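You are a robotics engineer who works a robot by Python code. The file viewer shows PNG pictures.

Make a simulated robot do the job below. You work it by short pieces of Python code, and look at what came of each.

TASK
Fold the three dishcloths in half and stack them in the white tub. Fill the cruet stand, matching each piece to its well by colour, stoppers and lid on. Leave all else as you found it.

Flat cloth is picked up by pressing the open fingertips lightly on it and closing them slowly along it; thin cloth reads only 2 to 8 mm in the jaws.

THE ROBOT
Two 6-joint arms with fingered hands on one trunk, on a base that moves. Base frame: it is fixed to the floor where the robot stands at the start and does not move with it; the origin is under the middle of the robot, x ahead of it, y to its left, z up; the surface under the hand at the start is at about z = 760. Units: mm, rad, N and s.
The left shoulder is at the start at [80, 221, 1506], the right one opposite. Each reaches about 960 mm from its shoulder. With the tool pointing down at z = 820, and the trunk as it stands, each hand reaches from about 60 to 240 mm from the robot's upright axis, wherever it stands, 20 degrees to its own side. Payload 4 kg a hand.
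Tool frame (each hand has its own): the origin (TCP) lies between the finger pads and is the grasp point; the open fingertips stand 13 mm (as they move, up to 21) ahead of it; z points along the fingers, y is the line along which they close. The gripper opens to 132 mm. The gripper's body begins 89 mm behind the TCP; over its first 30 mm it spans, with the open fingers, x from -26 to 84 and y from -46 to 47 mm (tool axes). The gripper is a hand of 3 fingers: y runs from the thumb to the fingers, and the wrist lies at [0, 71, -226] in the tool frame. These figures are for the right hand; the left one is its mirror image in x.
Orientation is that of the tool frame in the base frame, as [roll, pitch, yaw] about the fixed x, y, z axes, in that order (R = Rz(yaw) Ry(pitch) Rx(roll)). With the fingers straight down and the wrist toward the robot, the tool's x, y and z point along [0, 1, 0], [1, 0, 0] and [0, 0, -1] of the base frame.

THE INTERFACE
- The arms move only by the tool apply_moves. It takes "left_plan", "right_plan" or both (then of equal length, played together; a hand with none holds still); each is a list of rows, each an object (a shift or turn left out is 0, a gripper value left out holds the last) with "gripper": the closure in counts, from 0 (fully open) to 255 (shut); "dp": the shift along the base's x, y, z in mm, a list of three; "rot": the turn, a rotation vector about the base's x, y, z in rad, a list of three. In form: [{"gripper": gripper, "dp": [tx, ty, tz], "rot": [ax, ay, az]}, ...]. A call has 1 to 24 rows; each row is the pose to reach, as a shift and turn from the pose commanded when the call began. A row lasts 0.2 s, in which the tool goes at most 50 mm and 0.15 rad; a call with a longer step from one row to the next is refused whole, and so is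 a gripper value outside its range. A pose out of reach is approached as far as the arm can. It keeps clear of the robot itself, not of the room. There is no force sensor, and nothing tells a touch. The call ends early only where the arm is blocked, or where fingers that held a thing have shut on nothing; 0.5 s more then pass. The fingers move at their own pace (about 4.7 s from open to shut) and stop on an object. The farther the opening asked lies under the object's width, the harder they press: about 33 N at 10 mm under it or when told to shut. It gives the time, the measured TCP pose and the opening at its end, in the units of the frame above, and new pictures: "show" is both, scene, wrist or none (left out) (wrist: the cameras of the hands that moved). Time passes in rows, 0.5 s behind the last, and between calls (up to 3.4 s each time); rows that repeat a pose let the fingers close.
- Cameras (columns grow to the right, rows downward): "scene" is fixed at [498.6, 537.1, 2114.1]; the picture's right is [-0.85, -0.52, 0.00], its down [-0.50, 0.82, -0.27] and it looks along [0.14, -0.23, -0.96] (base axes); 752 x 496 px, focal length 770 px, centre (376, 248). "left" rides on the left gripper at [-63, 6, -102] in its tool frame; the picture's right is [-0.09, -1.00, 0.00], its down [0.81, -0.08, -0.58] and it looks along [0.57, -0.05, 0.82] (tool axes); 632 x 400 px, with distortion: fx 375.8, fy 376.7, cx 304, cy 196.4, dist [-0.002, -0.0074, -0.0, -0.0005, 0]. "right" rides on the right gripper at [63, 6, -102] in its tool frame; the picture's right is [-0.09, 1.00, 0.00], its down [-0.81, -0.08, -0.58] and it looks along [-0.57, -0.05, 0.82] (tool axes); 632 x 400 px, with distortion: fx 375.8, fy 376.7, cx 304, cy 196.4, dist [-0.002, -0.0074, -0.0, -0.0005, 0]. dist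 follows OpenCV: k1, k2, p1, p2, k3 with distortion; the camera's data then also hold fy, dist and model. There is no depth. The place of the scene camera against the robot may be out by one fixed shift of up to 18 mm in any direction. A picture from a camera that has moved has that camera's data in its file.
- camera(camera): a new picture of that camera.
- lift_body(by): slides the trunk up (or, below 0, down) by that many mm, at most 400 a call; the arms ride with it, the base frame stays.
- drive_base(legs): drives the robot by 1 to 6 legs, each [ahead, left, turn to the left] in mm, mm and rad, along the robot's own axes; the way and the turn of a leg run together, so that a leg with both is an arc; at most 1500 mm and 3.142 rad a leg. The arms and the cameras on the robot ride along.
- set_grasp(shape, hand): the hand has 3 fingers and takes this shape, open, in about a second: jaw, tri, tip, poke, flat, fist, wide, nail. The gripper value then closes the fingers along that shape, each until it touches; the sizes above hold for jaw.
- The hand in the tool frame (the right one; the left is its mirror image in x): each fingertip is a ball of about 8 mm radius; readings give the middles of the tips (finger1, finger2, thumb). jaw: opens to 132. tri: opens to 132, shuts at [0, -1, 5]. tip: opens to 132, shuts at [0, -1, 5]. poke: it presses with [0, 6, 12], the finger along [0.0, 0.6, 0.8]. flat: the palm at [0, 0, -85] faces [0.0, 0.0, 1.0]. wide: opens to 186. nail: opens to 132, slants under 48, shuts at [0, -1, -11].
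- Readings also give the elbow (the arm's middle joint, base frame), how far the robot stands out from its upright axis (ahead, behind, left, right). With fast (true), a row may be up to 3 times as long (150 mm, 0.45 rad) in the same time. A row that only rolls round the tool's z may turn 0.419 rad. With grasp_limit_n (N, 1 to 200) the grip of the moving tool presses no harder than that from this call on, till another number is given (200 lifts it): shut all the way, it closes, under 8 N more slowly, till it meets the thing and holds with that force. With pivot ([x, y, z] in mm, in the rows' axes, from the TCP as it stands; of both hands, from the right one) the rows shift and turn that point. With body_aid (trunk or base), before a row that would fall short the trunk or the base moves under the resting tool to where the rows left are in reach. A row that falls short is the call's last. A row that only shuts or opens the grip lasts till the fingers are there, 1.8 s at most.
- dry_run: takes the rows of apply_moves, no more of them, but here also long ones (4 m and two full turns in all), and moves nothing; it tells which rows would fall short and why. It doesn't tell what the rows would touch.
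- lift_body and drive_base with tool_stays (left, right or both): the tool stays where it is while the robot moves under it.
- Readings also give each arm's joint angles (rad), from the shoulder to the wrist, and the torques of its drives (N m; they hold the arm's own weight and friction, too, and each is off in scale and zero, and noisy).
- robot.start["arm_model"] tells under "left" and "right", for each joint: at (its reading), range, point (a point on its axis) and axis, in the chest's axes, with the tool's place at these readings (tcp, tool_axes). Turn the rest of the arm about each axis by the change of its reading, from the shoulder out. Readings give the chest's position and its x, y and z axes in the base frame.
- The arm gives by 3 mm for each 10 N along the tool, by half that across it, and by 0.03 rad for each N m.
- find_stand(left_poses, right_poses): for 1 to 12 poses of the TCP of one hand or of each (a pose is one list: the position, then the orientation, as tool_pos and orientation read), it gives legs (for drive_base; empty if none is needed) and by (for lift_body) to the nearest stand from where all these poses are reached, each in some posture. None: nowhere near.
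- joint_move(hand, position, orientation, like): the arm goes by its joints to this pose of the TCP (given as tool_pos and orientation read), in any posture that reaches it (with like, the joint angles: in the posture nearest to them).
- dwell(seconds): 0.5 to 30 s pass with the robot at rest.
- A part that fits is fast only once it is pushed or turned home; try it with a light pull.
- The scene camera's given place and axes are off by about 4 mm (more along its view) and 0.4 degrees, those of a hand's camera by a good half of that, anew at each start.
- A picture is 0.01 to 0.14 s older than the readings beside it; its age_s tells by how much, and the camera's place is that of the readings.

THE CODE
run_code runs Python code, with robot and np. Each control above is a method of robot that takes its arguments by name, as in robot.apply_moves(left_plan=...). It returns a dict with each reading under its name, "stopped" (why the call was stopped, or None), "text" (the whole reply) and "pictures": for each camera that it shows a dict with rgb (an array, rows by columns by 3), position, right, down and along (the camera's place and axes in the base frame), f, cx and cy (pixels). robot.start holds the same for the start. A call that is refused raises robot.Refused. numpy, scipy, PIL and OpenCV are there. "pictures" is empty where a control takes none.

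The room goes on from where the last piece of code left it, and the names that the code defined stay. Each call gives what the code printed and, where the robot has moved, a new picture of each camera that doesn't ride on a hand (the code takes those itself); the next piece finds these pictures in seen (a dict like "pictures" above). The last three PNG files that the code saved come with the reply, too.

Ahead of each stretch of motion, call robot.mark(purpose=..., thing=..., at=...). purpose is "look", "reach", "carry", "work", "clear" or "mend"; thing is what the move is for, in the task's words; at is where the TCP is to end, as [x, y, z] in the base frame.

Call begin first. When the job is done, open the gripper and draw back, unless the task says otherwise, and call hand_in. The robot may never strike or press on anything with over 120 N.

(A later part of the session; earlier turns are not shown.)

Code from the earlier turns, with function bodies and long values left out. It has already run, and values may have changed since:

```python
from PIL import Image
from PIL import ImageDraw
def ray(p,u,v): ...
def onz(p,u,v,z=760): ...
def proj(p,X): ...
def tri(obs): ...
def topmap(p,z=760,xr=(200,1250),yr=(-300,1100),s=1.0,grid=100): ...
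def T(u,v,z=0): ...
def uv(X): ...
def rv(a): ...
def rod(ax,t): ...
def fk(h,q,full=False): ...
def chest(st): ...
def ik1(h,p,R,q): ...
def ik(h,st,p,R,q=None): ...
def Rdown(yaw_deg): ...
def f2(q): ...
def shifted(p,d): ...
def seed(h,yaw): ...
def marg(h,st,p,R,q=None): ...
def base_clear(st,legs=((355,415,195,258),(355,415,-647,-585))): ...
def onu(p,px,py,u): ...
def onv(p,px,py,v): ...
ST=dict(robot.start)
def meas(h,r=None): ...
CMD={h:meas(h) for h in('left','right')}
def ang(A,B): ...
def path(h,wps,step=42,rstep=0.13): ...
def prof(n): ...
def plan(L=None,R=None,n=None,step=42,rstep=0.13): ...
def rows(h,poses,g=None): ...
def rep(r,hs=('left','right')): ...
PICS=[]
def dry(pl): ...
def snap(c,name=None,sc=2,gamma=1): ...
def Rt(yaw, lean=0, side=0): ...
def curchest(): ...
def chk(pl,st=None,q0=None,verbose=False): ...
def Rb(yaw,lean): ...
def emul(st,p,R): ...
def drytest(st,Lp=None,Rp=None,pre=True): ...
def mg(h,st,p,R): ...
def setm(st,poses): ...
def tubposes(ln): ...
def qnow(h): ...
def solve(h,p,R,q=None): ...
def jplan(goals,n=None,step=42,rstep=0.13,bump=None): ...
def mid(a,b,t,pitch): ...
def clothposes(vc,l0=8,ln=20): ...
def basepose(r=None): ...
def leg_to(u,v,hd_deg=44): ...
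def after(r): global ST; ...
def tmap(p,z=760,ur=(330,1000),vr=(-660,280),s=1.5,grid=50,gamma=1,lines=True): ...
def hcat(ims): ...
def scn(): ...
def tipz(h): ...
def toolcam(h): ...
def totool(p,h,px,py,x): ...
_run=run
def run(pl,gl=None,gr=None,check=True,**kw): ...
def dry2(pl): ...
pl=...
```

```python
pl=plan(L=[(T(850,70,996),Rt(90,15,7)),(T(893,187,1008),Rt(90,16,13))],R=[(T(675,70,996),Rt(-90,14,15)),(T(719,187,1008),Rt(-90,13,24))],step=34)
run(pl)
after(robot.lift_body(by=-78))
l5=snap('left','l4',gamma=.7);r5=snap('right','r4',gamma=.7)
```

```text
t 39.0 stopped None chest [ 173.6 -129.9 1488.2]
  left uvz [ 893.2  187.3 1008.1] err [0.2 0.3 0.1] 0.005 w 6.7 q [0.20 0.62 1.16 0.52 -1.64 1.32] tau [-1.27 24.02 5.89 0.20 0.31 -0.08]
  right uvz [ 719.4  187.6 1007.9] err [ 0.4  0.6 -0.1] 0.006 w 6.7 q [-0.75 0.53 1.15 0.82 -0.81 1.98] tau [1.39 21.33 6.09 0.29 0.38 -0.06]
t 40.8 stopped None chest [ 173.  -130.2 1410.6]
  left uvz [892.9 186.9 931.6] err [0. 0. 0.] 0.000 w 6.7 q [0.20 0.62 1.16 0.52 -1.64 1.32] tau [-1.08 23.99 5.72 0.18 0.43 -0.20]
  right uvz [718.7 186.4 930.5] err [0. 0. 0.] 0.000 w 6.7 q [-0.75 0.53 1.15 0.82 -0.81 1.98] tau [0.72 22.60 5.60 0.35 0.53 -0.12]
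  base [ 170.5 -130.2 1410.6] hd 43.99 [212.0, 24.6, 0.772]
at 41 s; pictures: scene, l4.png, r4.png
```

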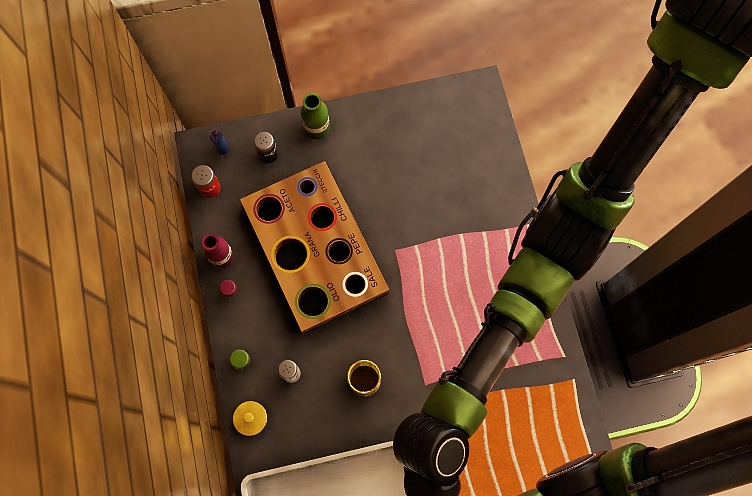

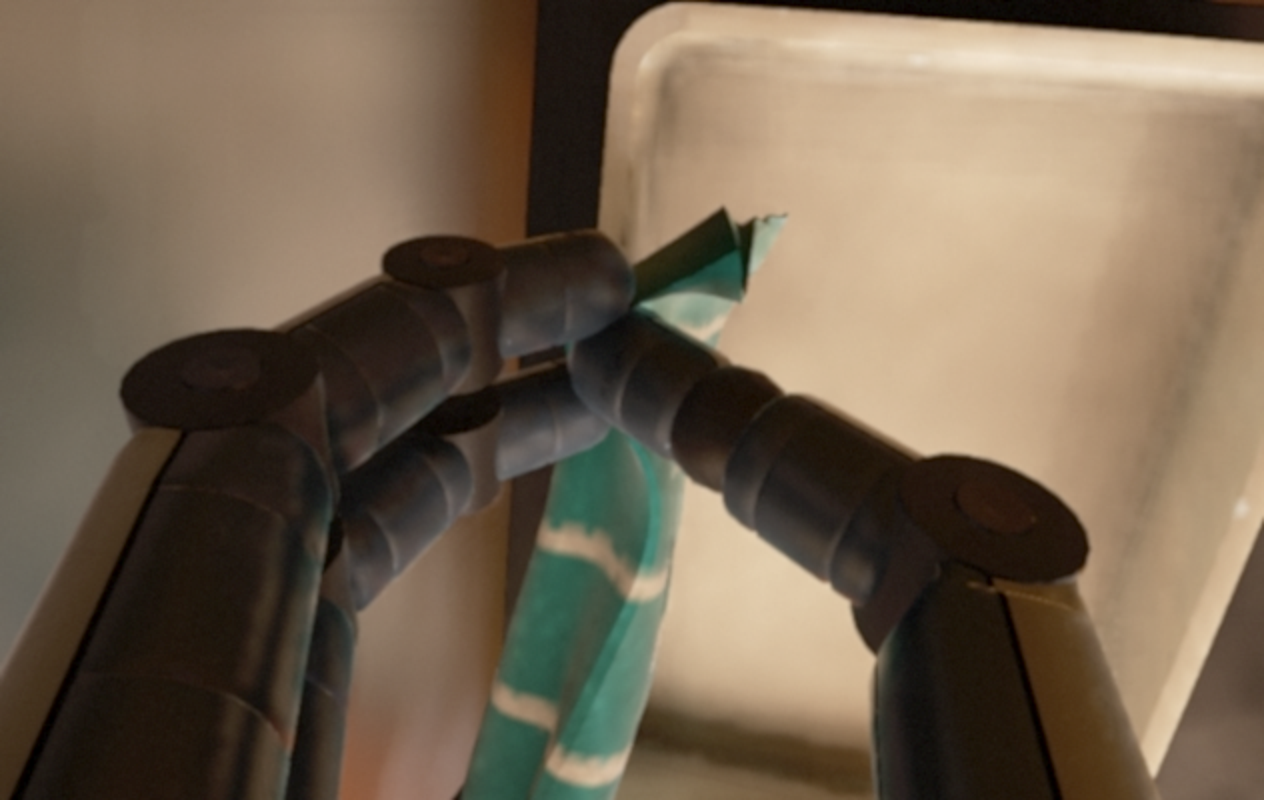

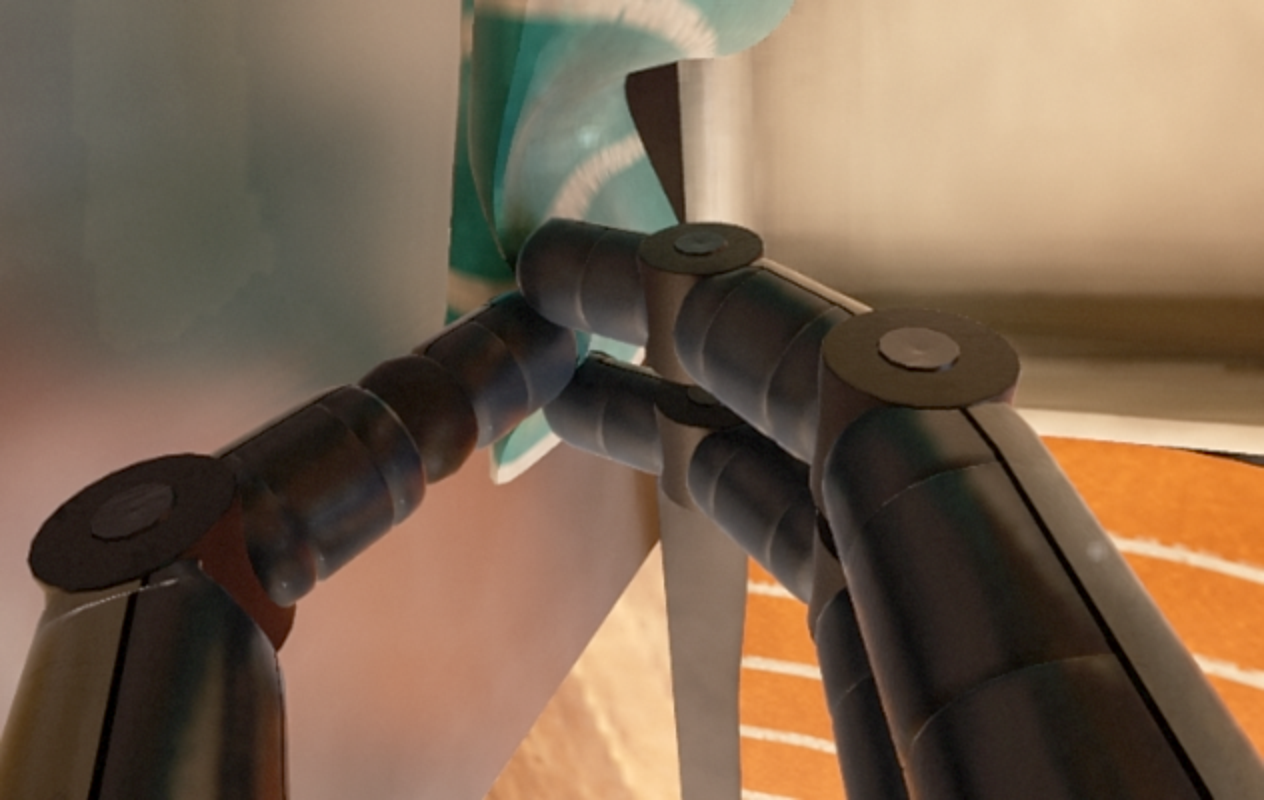

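```python
for z in(785,800,815):
    print(z,'far corner',uv(onz(l5,394,107,z)),'near edge',uv(onz(r5,313,42,z)),uv(onz(r5,342,110,z)),uv(onz(r5,395,5,z)))
print('rim',uv(onz(r5,341,50,813)),uv(onz(l5,300,100,813)),uv(onz(l5,450,5,813)),uv(onz(r5,570,218,813)),uv(onz(r5,570,208,813)))
print('pinch',tipz('right'),tipz('left'))
```

```text
785 far corner [905.9 157.  785. ] near edge [758.1 243.5 785. ] [712.9 225.7 785. ] [773.6 189.  785. ]
800 far corner [907.1 157.6 800. ] near edge [758.  236.9 800. ] [715.6 220.2 800. ] [772.5 185.7 800. ]
815 far corner [908.2 158.2 815. ] near edge [757.9 230.3 815. ] [718.2 214.7 815. ] [771.5 182.4 815. ]
rim [752.1 214.  813. ] [906.1 214.9 813. ] [963.8 137.8 813. ] [658.9  90.5 813. ] [664.6  91.4 813. ]
pinch [[731.4 189.8 932.2]
 [707.4 191.5 927.9]
 [718.7 198.6 935.6]] [[904.8 191.4 934.3]
 [882.5 194.5 927.2]
 [892.3 184.2 931. ]]
at 41 s; pictures: none, as the robot has not moved
```

```python
robot.mark(purpose='carry',thing='teal dishcloth (lay it folded in the tub)',at=[float(x) for x in T(893,74,783)])
zs=[938,940,930,915,902,890,878,866,850,833,816,800,788,783]
vf=[187,187,189,190,186,179,174,168,151,132,113,95,80,74]
vn=[172,158,155,155,155,154,148,139,124,108,92,77,65,61]
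sl=np.interp(range(14),[0,6,13],[13,11,-4]);sr=np.interp(range(14),[0,5,13],[23,18,-3]);ll=np.interp(range(14),[0,13],[16,19])
pl={'left':[(T(895,v,z),Rt(90,l,s)) for v,z,s,l in zip(vf,zs,sl,ll)],'right':[(T(719,v,z),Rt(-90,13,s)) for v,z,s in zip(vn,zs,sr)]}
chk(pl);run(pl)
l5=snap('left','l4',gamma=.7);r5=snap('right','r4',gamma=.7)
```

```text
left 14 bad [] qmin [0.12 0.61 0.49 0.52 -1.64 0.97] qmax [0.21 0.71 1.15 0.90 -1.16 1.31] end [0.12 0.71 0.49 0.90 -1.16 0.97] maxstep 0.10
    elbow end [ 519.   121.8 1150.3] zmin 1126 vmax 141 wrist end [821.6 159.5 990.8] umax 833 vmax 214
right 14 bad [] qmin [-0.73 0.49 0.87 0.48 -0.90 1.94] qmax [-0.69 0.53 1.24 0.80 -0.84 2.02] end [-0.70 0.52 0.87 0.48 -0.86 1.97] maxstep 0.05
    elbow end [ 416.7 -211.1 1104.9] zmin 1099 vmax -206 wrist end [ 668.4    1.9 1006.3] umax 668 vmax 22
t 44.3 stopped None chest [ 173.1 -130.4 1410.6]
  left uvz [895.3  74.6 782.5] err [ 0.3  0.6 -0.5] 0.009 w 5.9 q [0.12 0.66 0.58 0.88 -1.18 1.01] tau [-1.64 24.37 5.57 0.33 0.19 -0.22]
  right uvz [719.6  60.9 783.5] err [ 0.6 -0.1  0.5] 0.000 w 6.7 q [-0.70 0.51 0.90 0.47 -0.87 1.98] tau [0.83 19.04 5.21 0.12 0.04 -0.01]
at 44 s; pictures: scene, l4.png, r4.png
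```

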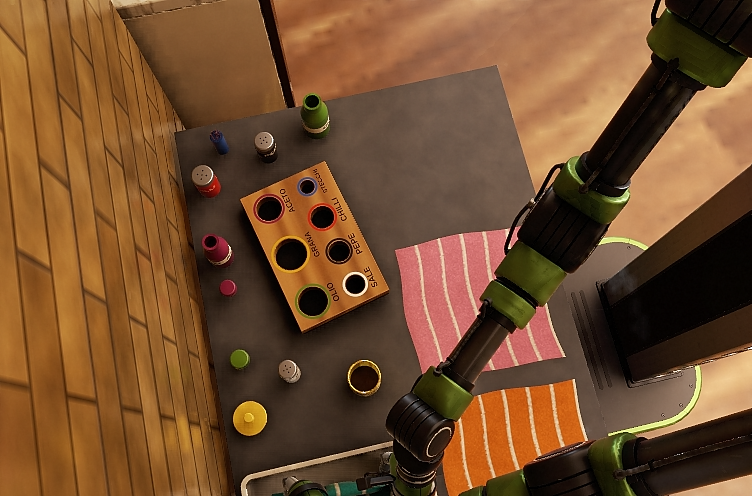

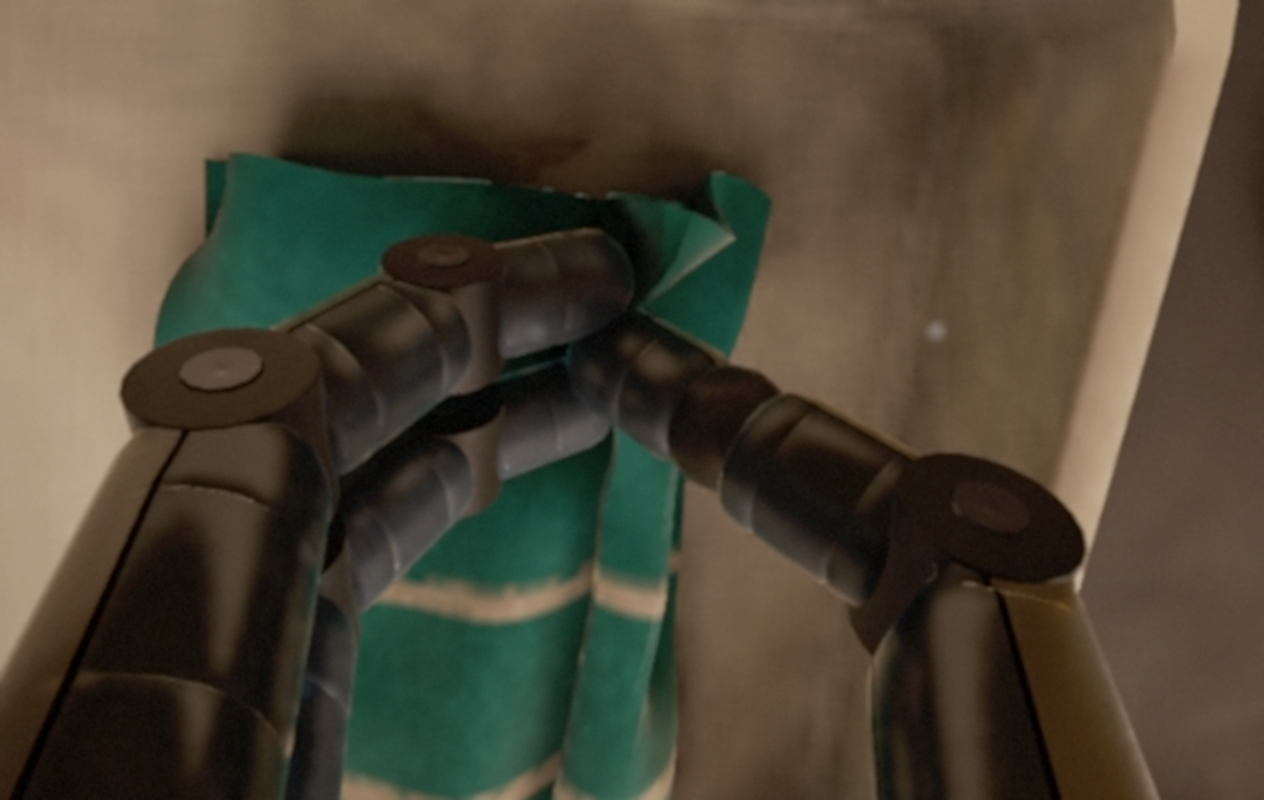

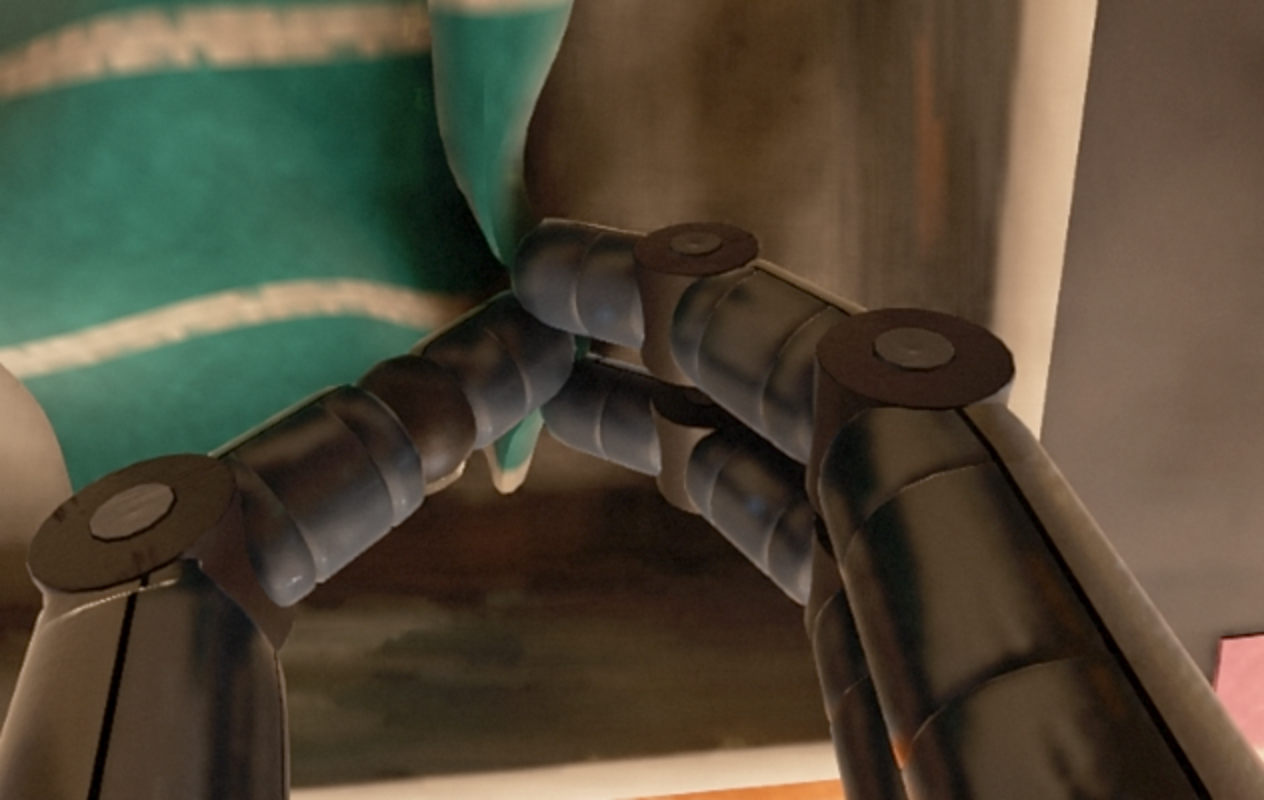

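```python
kw=dict(z=768,ur=(650,970),vr=(0,230),s=2.2,grid=20,gamma=.6)
s3=scn()
hcat([tmap(s3,**kw),tmap(l5,**kw),tmap(r5,**kw)]).save('m2.png')
Image.fromarray(((l5['rgb'][50:220,50:420]/255.)**.55*255).astype(np.uint8)).resize((1480,680),Image.BICUBIC).save('z1.png')
```

```text
at 44 s; pictures: m2.png, z1.png
```

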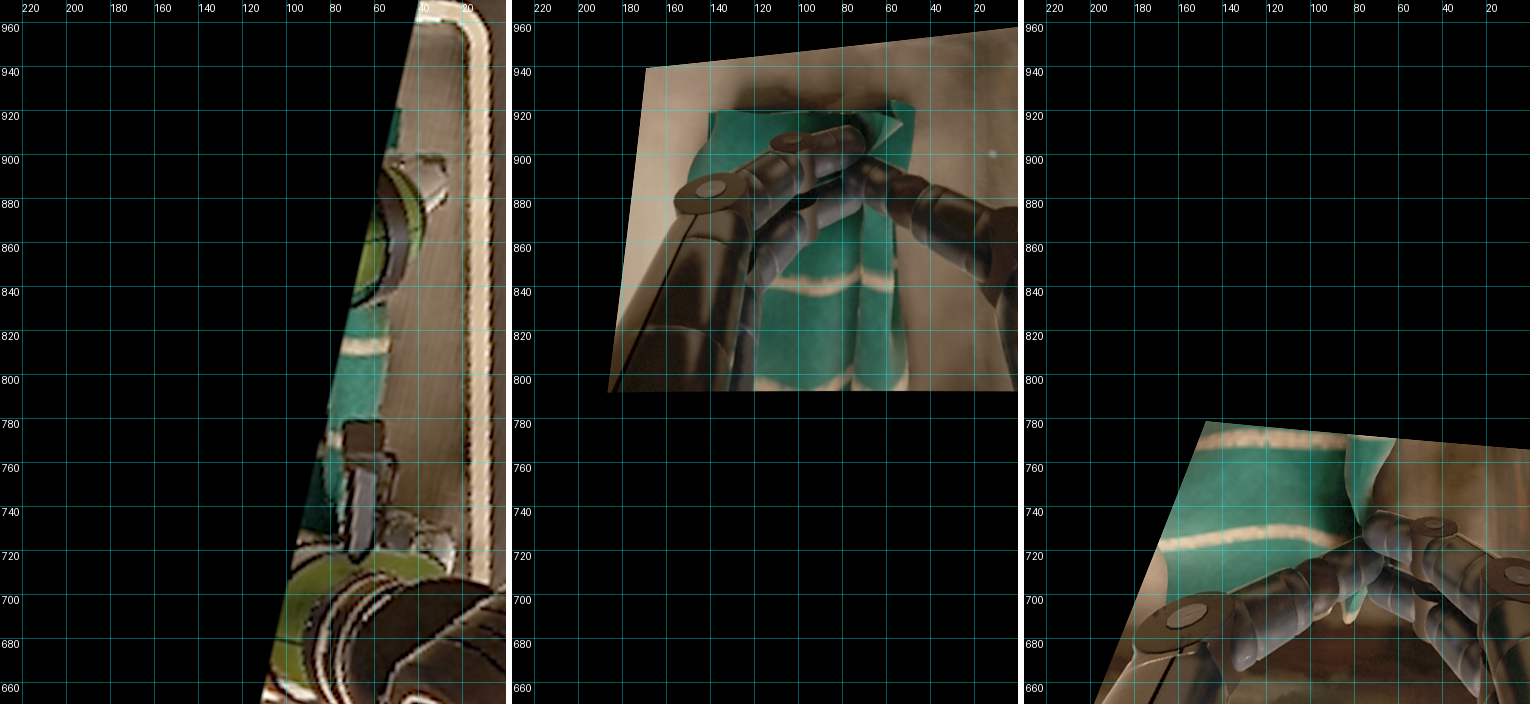

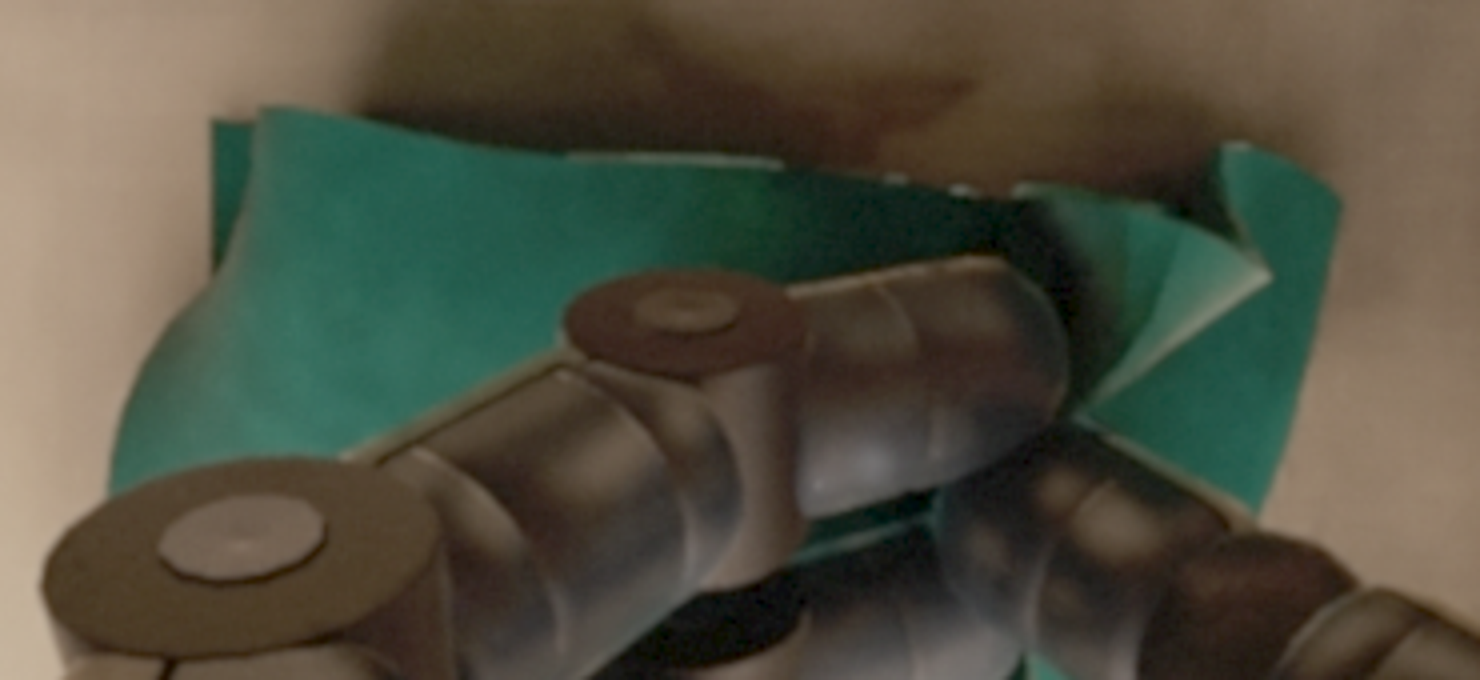

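```python
for i,p in enumerate(PICS): print(i,p['cam'],uv(p['position']))
def zoom(p,x0,y0,x1,y1,s=6,gamma=.7,grid=10):
    im=((p['rgb'][y0:y1,x0:x1]/255.)**gamma*255).astype(np.uint8)
    I=Image.fromarray(im).resize(((x1-x0)*s,(y1-y0)*s),Image.BICUBIC);D=ImageDraw.Draw(I,'RGBA')
    if grid:
        for x in range(-(-x0//grid)*grid,x1,grid): D.line([((x-x0+.5)*s,0),((x-x0+.5)*s,6)],fill=(0,255,255,255));D.text(((x-x0+.5)*s-8,7),str(x),fill=(0,255,255))
        for y in range(-(-y0//grid)*grid,y1,grid): D.line([(0,(y-y0+.5)*s),(6,(y-y0+.5)*s)],fill=(0,255,255,255));D.text((8,(y-y0+.5)*s-5),str(y),fill=(0,255,255))
    return I
idx=[i for i,p in enumerate(PICS) if p['cam']=='left' and p['position'][2]>1030][-3:]
print(idx)
hcat([zoom(PICS[i],310,65,405,175,5) for i in idx]).save('z1.png')
```

```text
0 left [ 204.2 -296.   977.3]
1 scene [ 731.8   40.  2114.1]
2 left [ 396.4 -483.8  976.7]
3 right [ 427.6 -655.6  997.8]
4 left [ 644.8 -485.4  925.4]
5 right [ 470.6 -484.8  925.8]
6 left [ 645.8 -487.   884.1]
7 right [ 471.5 -486.5  884.6]
8 left [ 645.4 -487.3  884.2]
9 right [ 472.1 -486.2  885.2]
10 scene [ 731.8   40.  2114.1]
11 left [ 645.8 -487.   883.9]
12 right [ 477.1 -501.5  881.9]
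13 left [ 649.9 -489.2  879.4]
14 right [ 477.3 -492.5  879.9]
15 left [ 644.9 -484.7  944. ]
16 right [ 470.5 -496.3  943.8]
17 scene [ 731.8   40.  2114.1]
18 left [ 638.2 -481.2 1102.1]
19 right [ 464.1 -493.6 1101.3]
20 scene [ 731.8   40.  2114.1]
21 right [ 590.6 -212.7 1101.7]
22 left [ 873.1   35.7 1105.4]
23 right [ 696.7   28.9 1104.9]
24 left [ 926.3  167.6 1046.2]
25 right [ 756.8  134.8 1032.8]
26 left [921.3  87.9 899.9]
27 right [757.8  60.6 898.1]
28 scene [ 731.8   40.  2114.1]
[18, 22, 24]
at 44 s; pictures: z1.png
```

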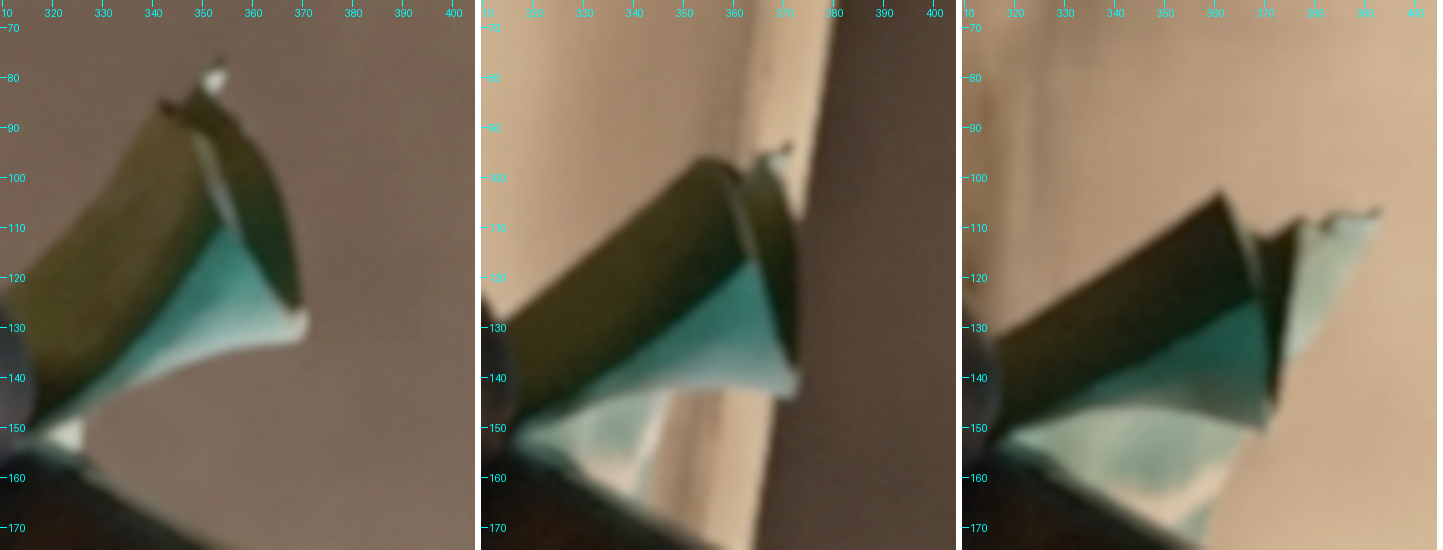

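```python
robot.mark(purpose='mend',thing='teal dishcloth (lay it again, edges trailing)',at=[float(x) for x in T(895,174,785)])
def pair(w,uf=895,un=719,dv=-5):
    # w rows: v,z,sideL,sideR,leanL
    return [(T(uf,v,z),Rt(90,l,a)) for v,z,a,b,l in w],[(T(un,v+dv,z),Rt(-90,13,b)) for v,z,a,b,l in w]
Lw,Rw=pair([(85,860,-2,2,18),(60,945,0,6,17),(5,965,2,8,17),(-18,935,4,10,17),(-15,900,6,12,17)])
pl=plan(L=Lw,R=Rw,step=30)
Lw2,Rw2=pair([(30,888,8,14,17),(80,868,13,19,17),(130,832,18,24,18),(160,803,21,27,19),(174,785,22,28,19)])
save=dict(CMD);CMD['left'],CMD['right']=pl['left'][-1],pl['right'][-1]
pl2=plan(L=Lw2,R=Rw2,step=22);CMD.update(save)
pl={h:pl[h]+pl2[h] for h in pl}
chk(pl);run(pl)
l5=snap('left','l4',gamma=.7);r5=snap('right','r4',gamma=.7)
```

```text
left 24 bad [] qmin [-0.09 0.58 0.63 0.40 -1.57 1.05] qmax [0.13 0.66 1.26 0.86 -1.12 1.59] end [0.12 0.65 0.66 0.40 -1.12 1.13] maxstep 0.17
    elbow end [ 503.8  119.9 1135.1] zmin 1117 vmax 122 wrist end [ 821.6  159.7 1009.2] umax 829 vmax 165
right 24 bad [] qmin [-0.71 0.26 0.26 0.48 -1.34 0.90] qmax [-0.48 0.74 1.65 1.72 -0.63 2.14] end [-0.70 0.74 0.26 1.72 -0.64 0.90] maxstep 0.22
    elbow end [ 463.6 -170.8 1160.8] zmin 1058 vmax -171 wrist end [668.3   3.4 945.9] umax 668 vmax 7
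t 49.8 stopped None chest [ 173.4 -130.4 1410.6]
  left uvz [895.  173.2 784.2] err [-0.  -0.8 -0.8] 0.005 w 5.5 q [0.12 0.62 0.72 0.40 -1.13 1.14] tau [-1.19 23.78 5.80 0.05 0.49 -0.24]
  right uvz [719.7 169.5 783.8] err [ 0.7  0.5 -1.2] 0.005 w 5.9 q [-0.70 0.69 0.38 1.65 -0.63 0.98] tau [0.31 22.64 4.31 0.28 -0.52 -0.03]
at 50 s; pictures: scene, l4.png, r4.png
```

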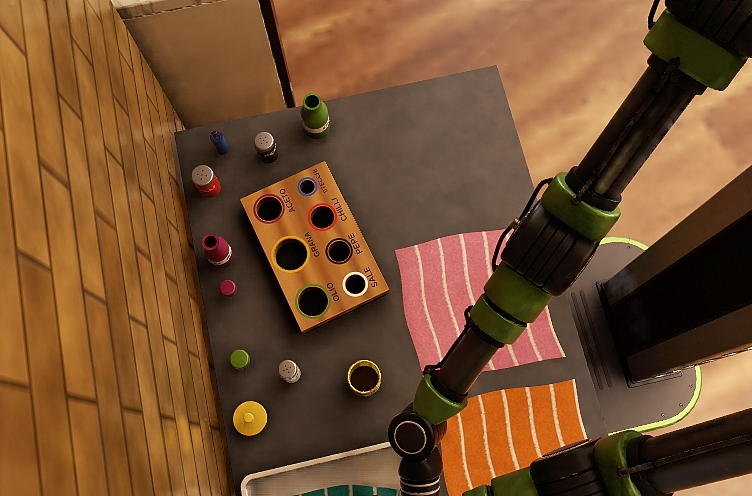

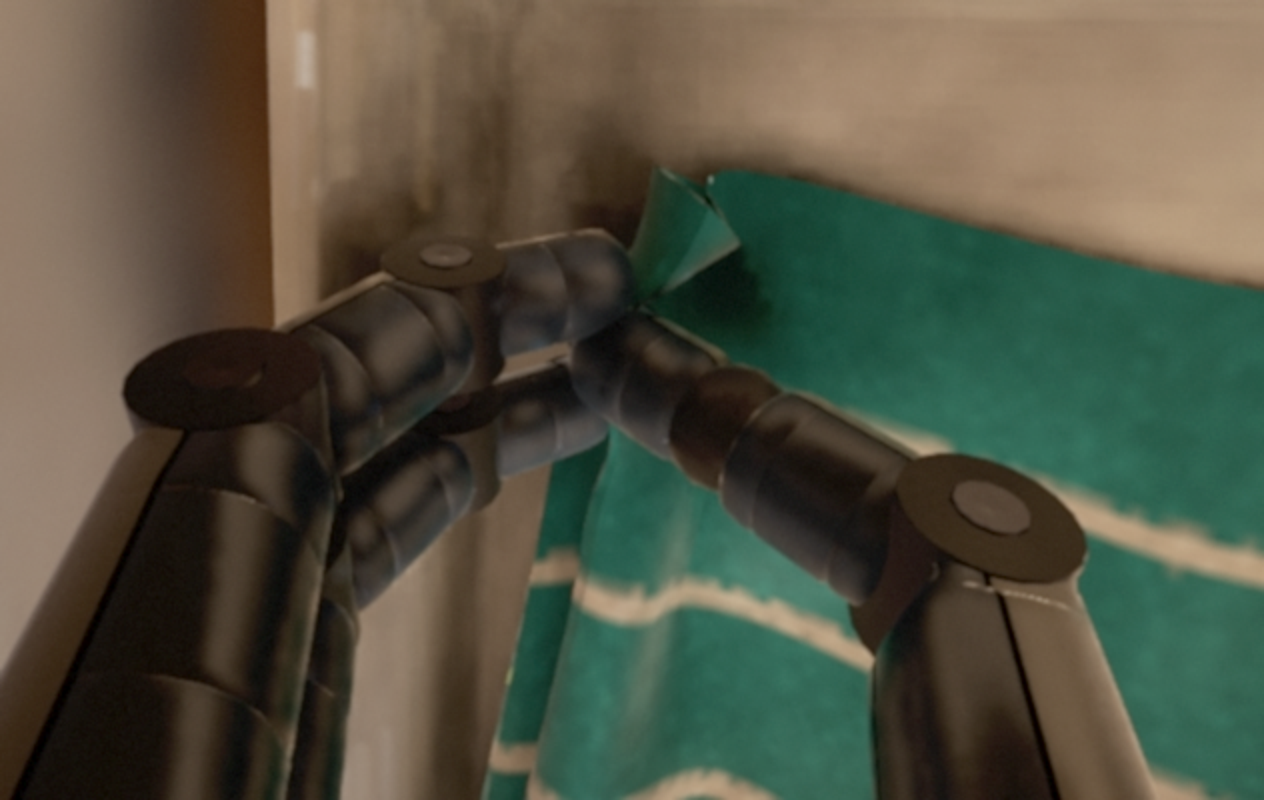

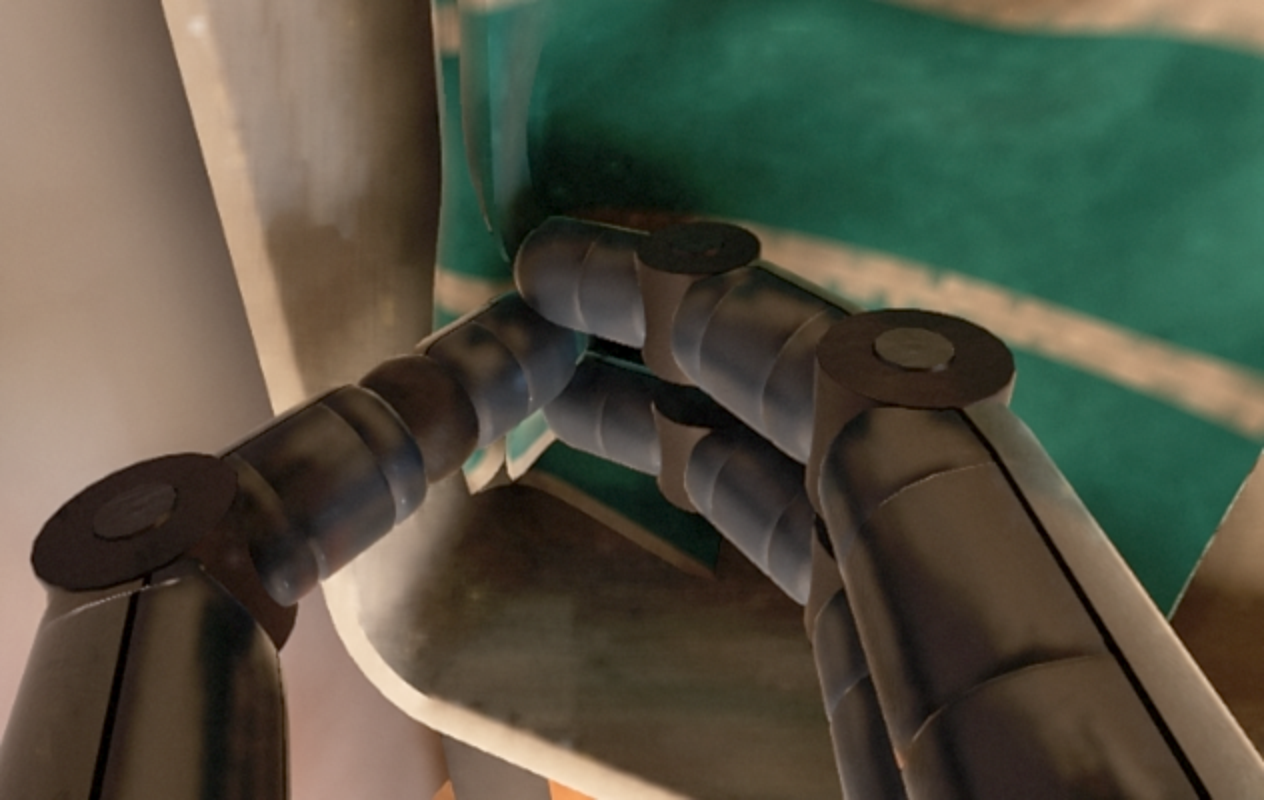

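```python
kw=dict(z=768,ur=(650,970),vr=(0,230),s=2.2,grid=20,gamma=.6)
s3=scn()
hcat([tmap(s3,**kw),tmap(l5,**kw),tmap(r5,**kw)]).save('m2.png')
zoom(r5,210,170,420,320,6,.45).save('z1.png')
```

```text
at 50 s; pictures: m2.png, z1.png
```

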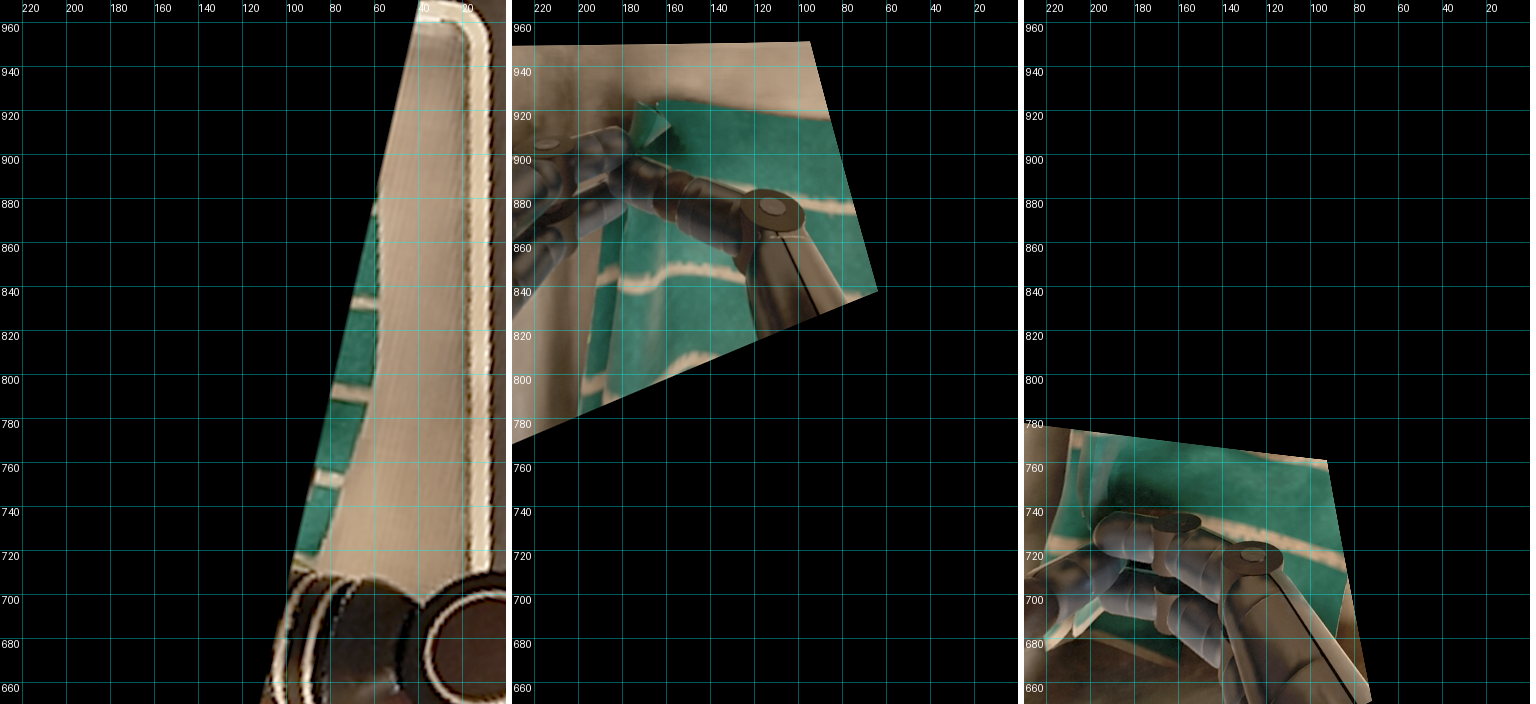

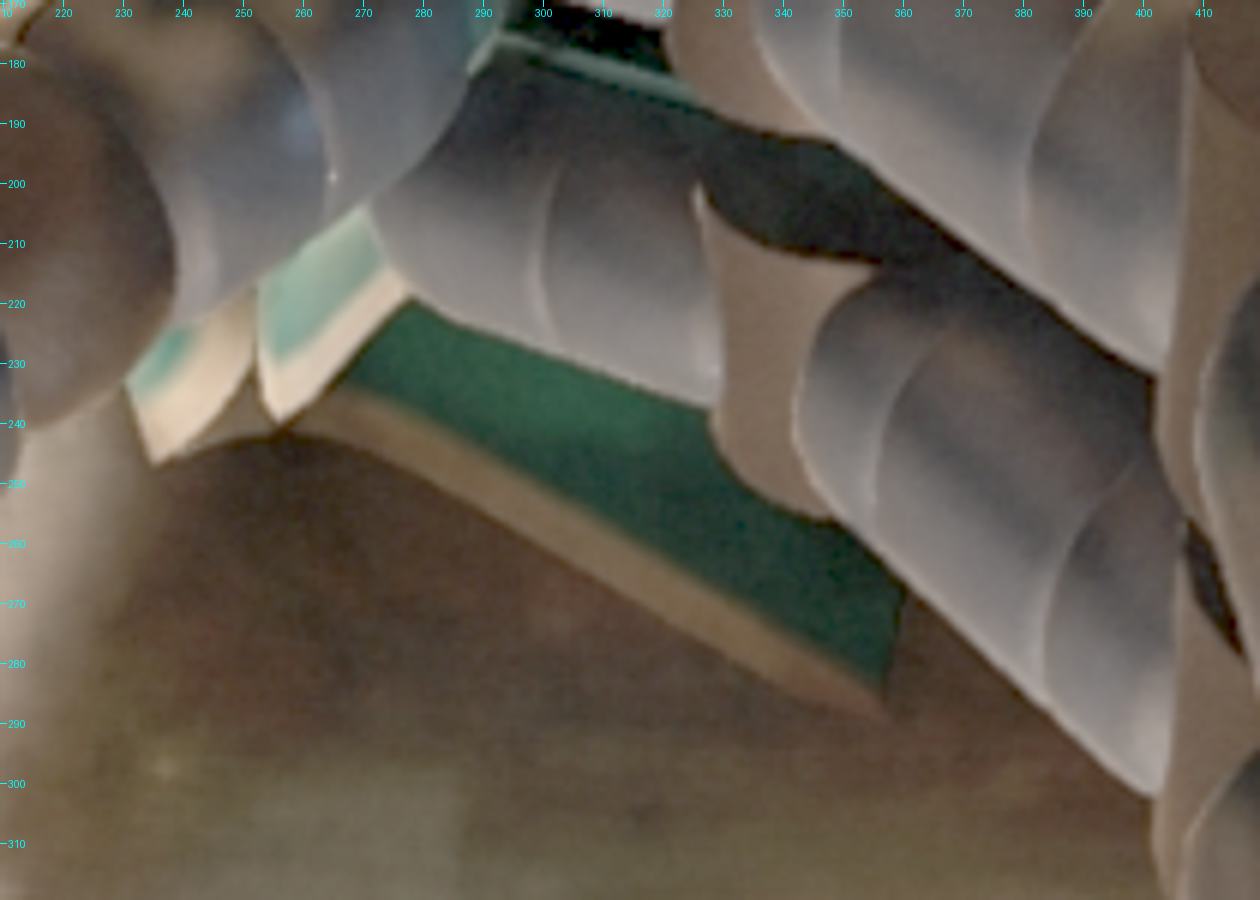

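```python
sh=shifted(PICS[20],[6,6.5,0])
for n,(a,b) in dict(far=(375.3,129.5),mid=(430,132.5),mid2=(480,132),peek=(474,137.5),near=(521,139)).items():
    print(n,[uv(onv(sh,a,b,v)) for v in(-470,-487,-505)])
print(uv(onz(r5,357,288,766)),uv(onz(r5,357,288,780)),uv(onz(r5,255,240,785)),uv(onz(r5,235,246,785)),uv(onz(r5,265,240,768)))
print(tipz('right'))
hcat([zoom(PICS[i],200,0,420,270,3,.55) for i in(19,25)]).save('z1.png')
```

```text
far [array([ 626.3, -470. ,  964.8]), array([ 622.5, -487. ,  926.5]), array([ 618.5, -505. ,  886. ])]
mid [array([ 530.9, -470. ,  906.3]), array([ 523.9, -487. ,  866.1]), array([ 516.5, -505. ,  823.5])]
mid2 [array([ 437. , -470. ,  862.5]), array([ 426.9, -487. ,  820.8]), array([ 416.2, -505. ,  776.6])]
peek [array([ 445.5, -470. ,  843. ]), array([ 435.6, -487. ,  800.6]), array([ 425.2, -505. ,  755.8])]
near [array([ 347.8, -470. ,  787.5]), array([ 334.8, -487. ,  743.3]), array([ 320.9, -505. ,  696.5])]
[666.2 160.6 766. ] [677.3 154.5 780. ] [691.7 193.1 785. ] [686.9 203.7 785. ] [681.1 202.  768. ]
[[732.5 173.4 785.3]
 [707.9 175.8 781.2]
 [719.6 181.3 789.4]]
at 50 s; pictures: z1.png
```

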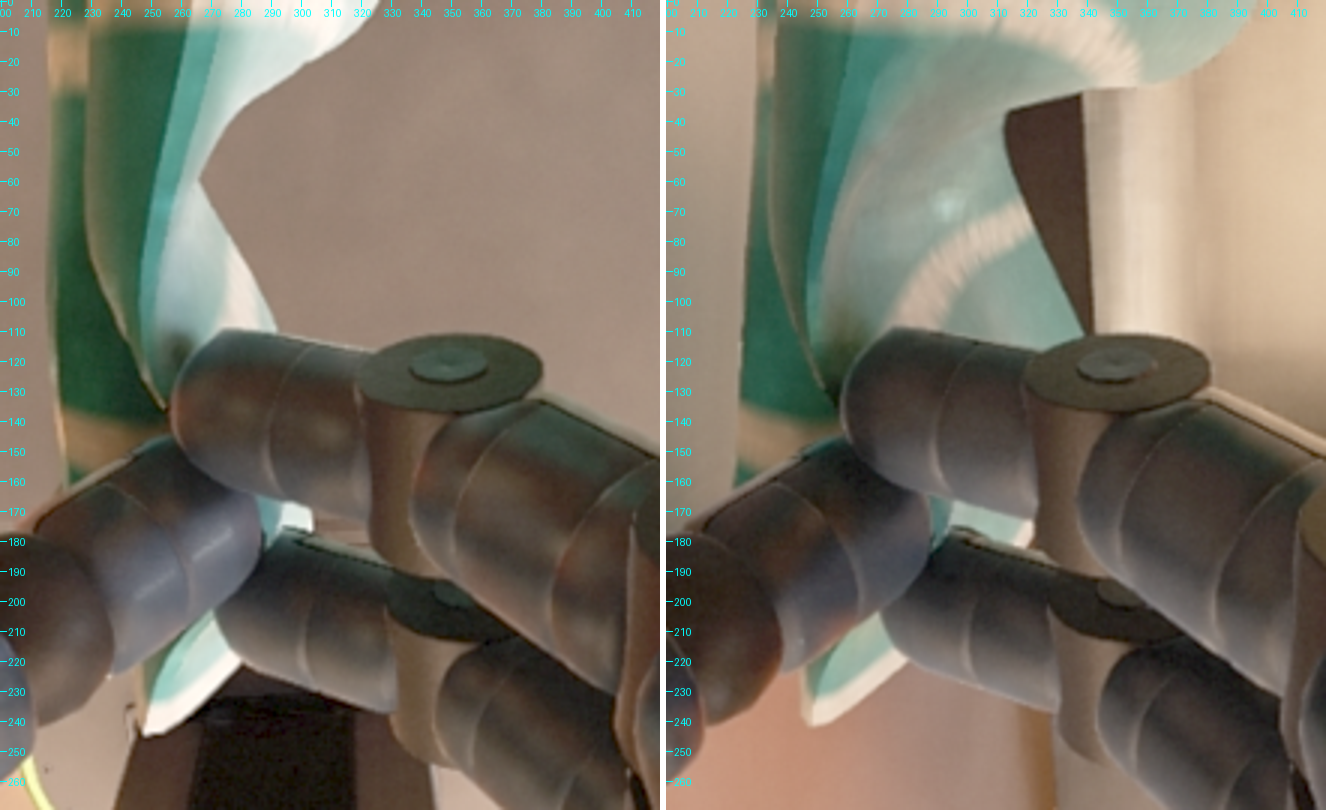

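```python
robot.mark(purpose='mend',thing='teal dishcloth (let go, take it by its free edge)',at=[float(x) for x in T(885,82,835)])
pl={'left':[(T(895,v,z),Rt(90,19,22)) for v,z in((172,784),(169,784),(166,785),(163,788),(160,796))],
    'right':[(T(719,v,z),Rt(-90,13,28)) for v,z in((167,784),(164,784),(161,785),(158,788),(155,796))]}
save=dict(CMD);CMD['left'],CMD['right']=pl['left'][-1],pl['right'][-1]
pl2=plan(L=[(T(892,145,835),Rt(90,16,17)),(T(885,82,895),Rt(90,7,4))],R=[(T(717,143,835),Rt(-90,10,21)),(T(712,108,895),Rt(-90,4,8))],step=30);CMD.update(save)
pl={h:pl[h]+pl2[h] for h in pl};n=len(pl['left'])
g=[228,216,204,196,196]+[196]*(n-5)
chk(pl);run(pl,gl=g,gr=g)
after(robot.lift_body(by=-60))
l5=snap('left','l4',gamma=.7);r5=snap('right','r4',gamma=.7);s3=scn()
hcat([tmap(s3,**kw),tmap(l5,**kw),tmap(r5,**kw)]).save('m2.png')
```

```text
left 11 bad [] qmin [0.08 0.61 0.66 0.39 -1.56 1.13] qmax [0.12 0.69 0.94 0.64 -1.11 1.46] end [0.08 0.69 0.93 0.64 -1.56 1.46] maxstep 0.11
    elbow end [ 515.2  109.5 1144.7] zmin 1125 vmax 119 wrist end [ 857.6  136.9 1123.2] umax 858 vmax 158
right 11 bad [] qmin [-0.70 0.53 0.30 0.65 -1.12 0.93] qmax [-0.68 0.72 1.11 1.69 -0.64 2.10] end [-0.68 0.56 1.11 0.65 -1.12 2.10] maxstep 0.26
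    elbow end [ 428.3 -209.1 1112.3] zmin 1106 vmax -175 wrist end [ 696.4    6.7 1108. ] umax 696 vmax 7
t 52.6 stopped None chest [ 173.3 -130.6 1410.6]
  left uvz [884.9  81.8 894.2] err [-0.1 -0.2 -0.8] 0.004 w 30.0 q [0.08 0.67 0.97 0.63 -1.57 1.47] tau [-1.06 25.18 5.67 0.29 0.12 -0.03]
  right uvz [711.8 107.8 894.5] err [-0.2 -0.2 -0.5] 0.004 w 30.7 q [-0.68 0.54 1.14 0.65 -1.12 2.11] tau [1.68 21.93 5.91 0.27 0.36 -0.07]
t 53.9 stopped None chest [ 173.5 -130.6 1349.4]
  left uvz [885.3  82.1 835. ] err [0. 0. 0.] 0.000 w 30.0 q [0.08 0.67 0.97 0.63 -1.58 1.47] tau [-0.85 25.15 5.23 0.28 0.18 -0.13]
  right uvz [712.1 108.  835.5] err [0. 0. 0.] 0.000 w 30.7 q [-0.68 0.55 1.14 0.65 -1.13 2.11] tau [0.97 22.19 5.59 0.17 0.46 -0.15]
  base [ 171.  -130.6 1349.4] hd 43.99 [212.0, 24.6, 0.772]
at 54 s; pictures: scene, l4.png, r4.png, m2.png
```

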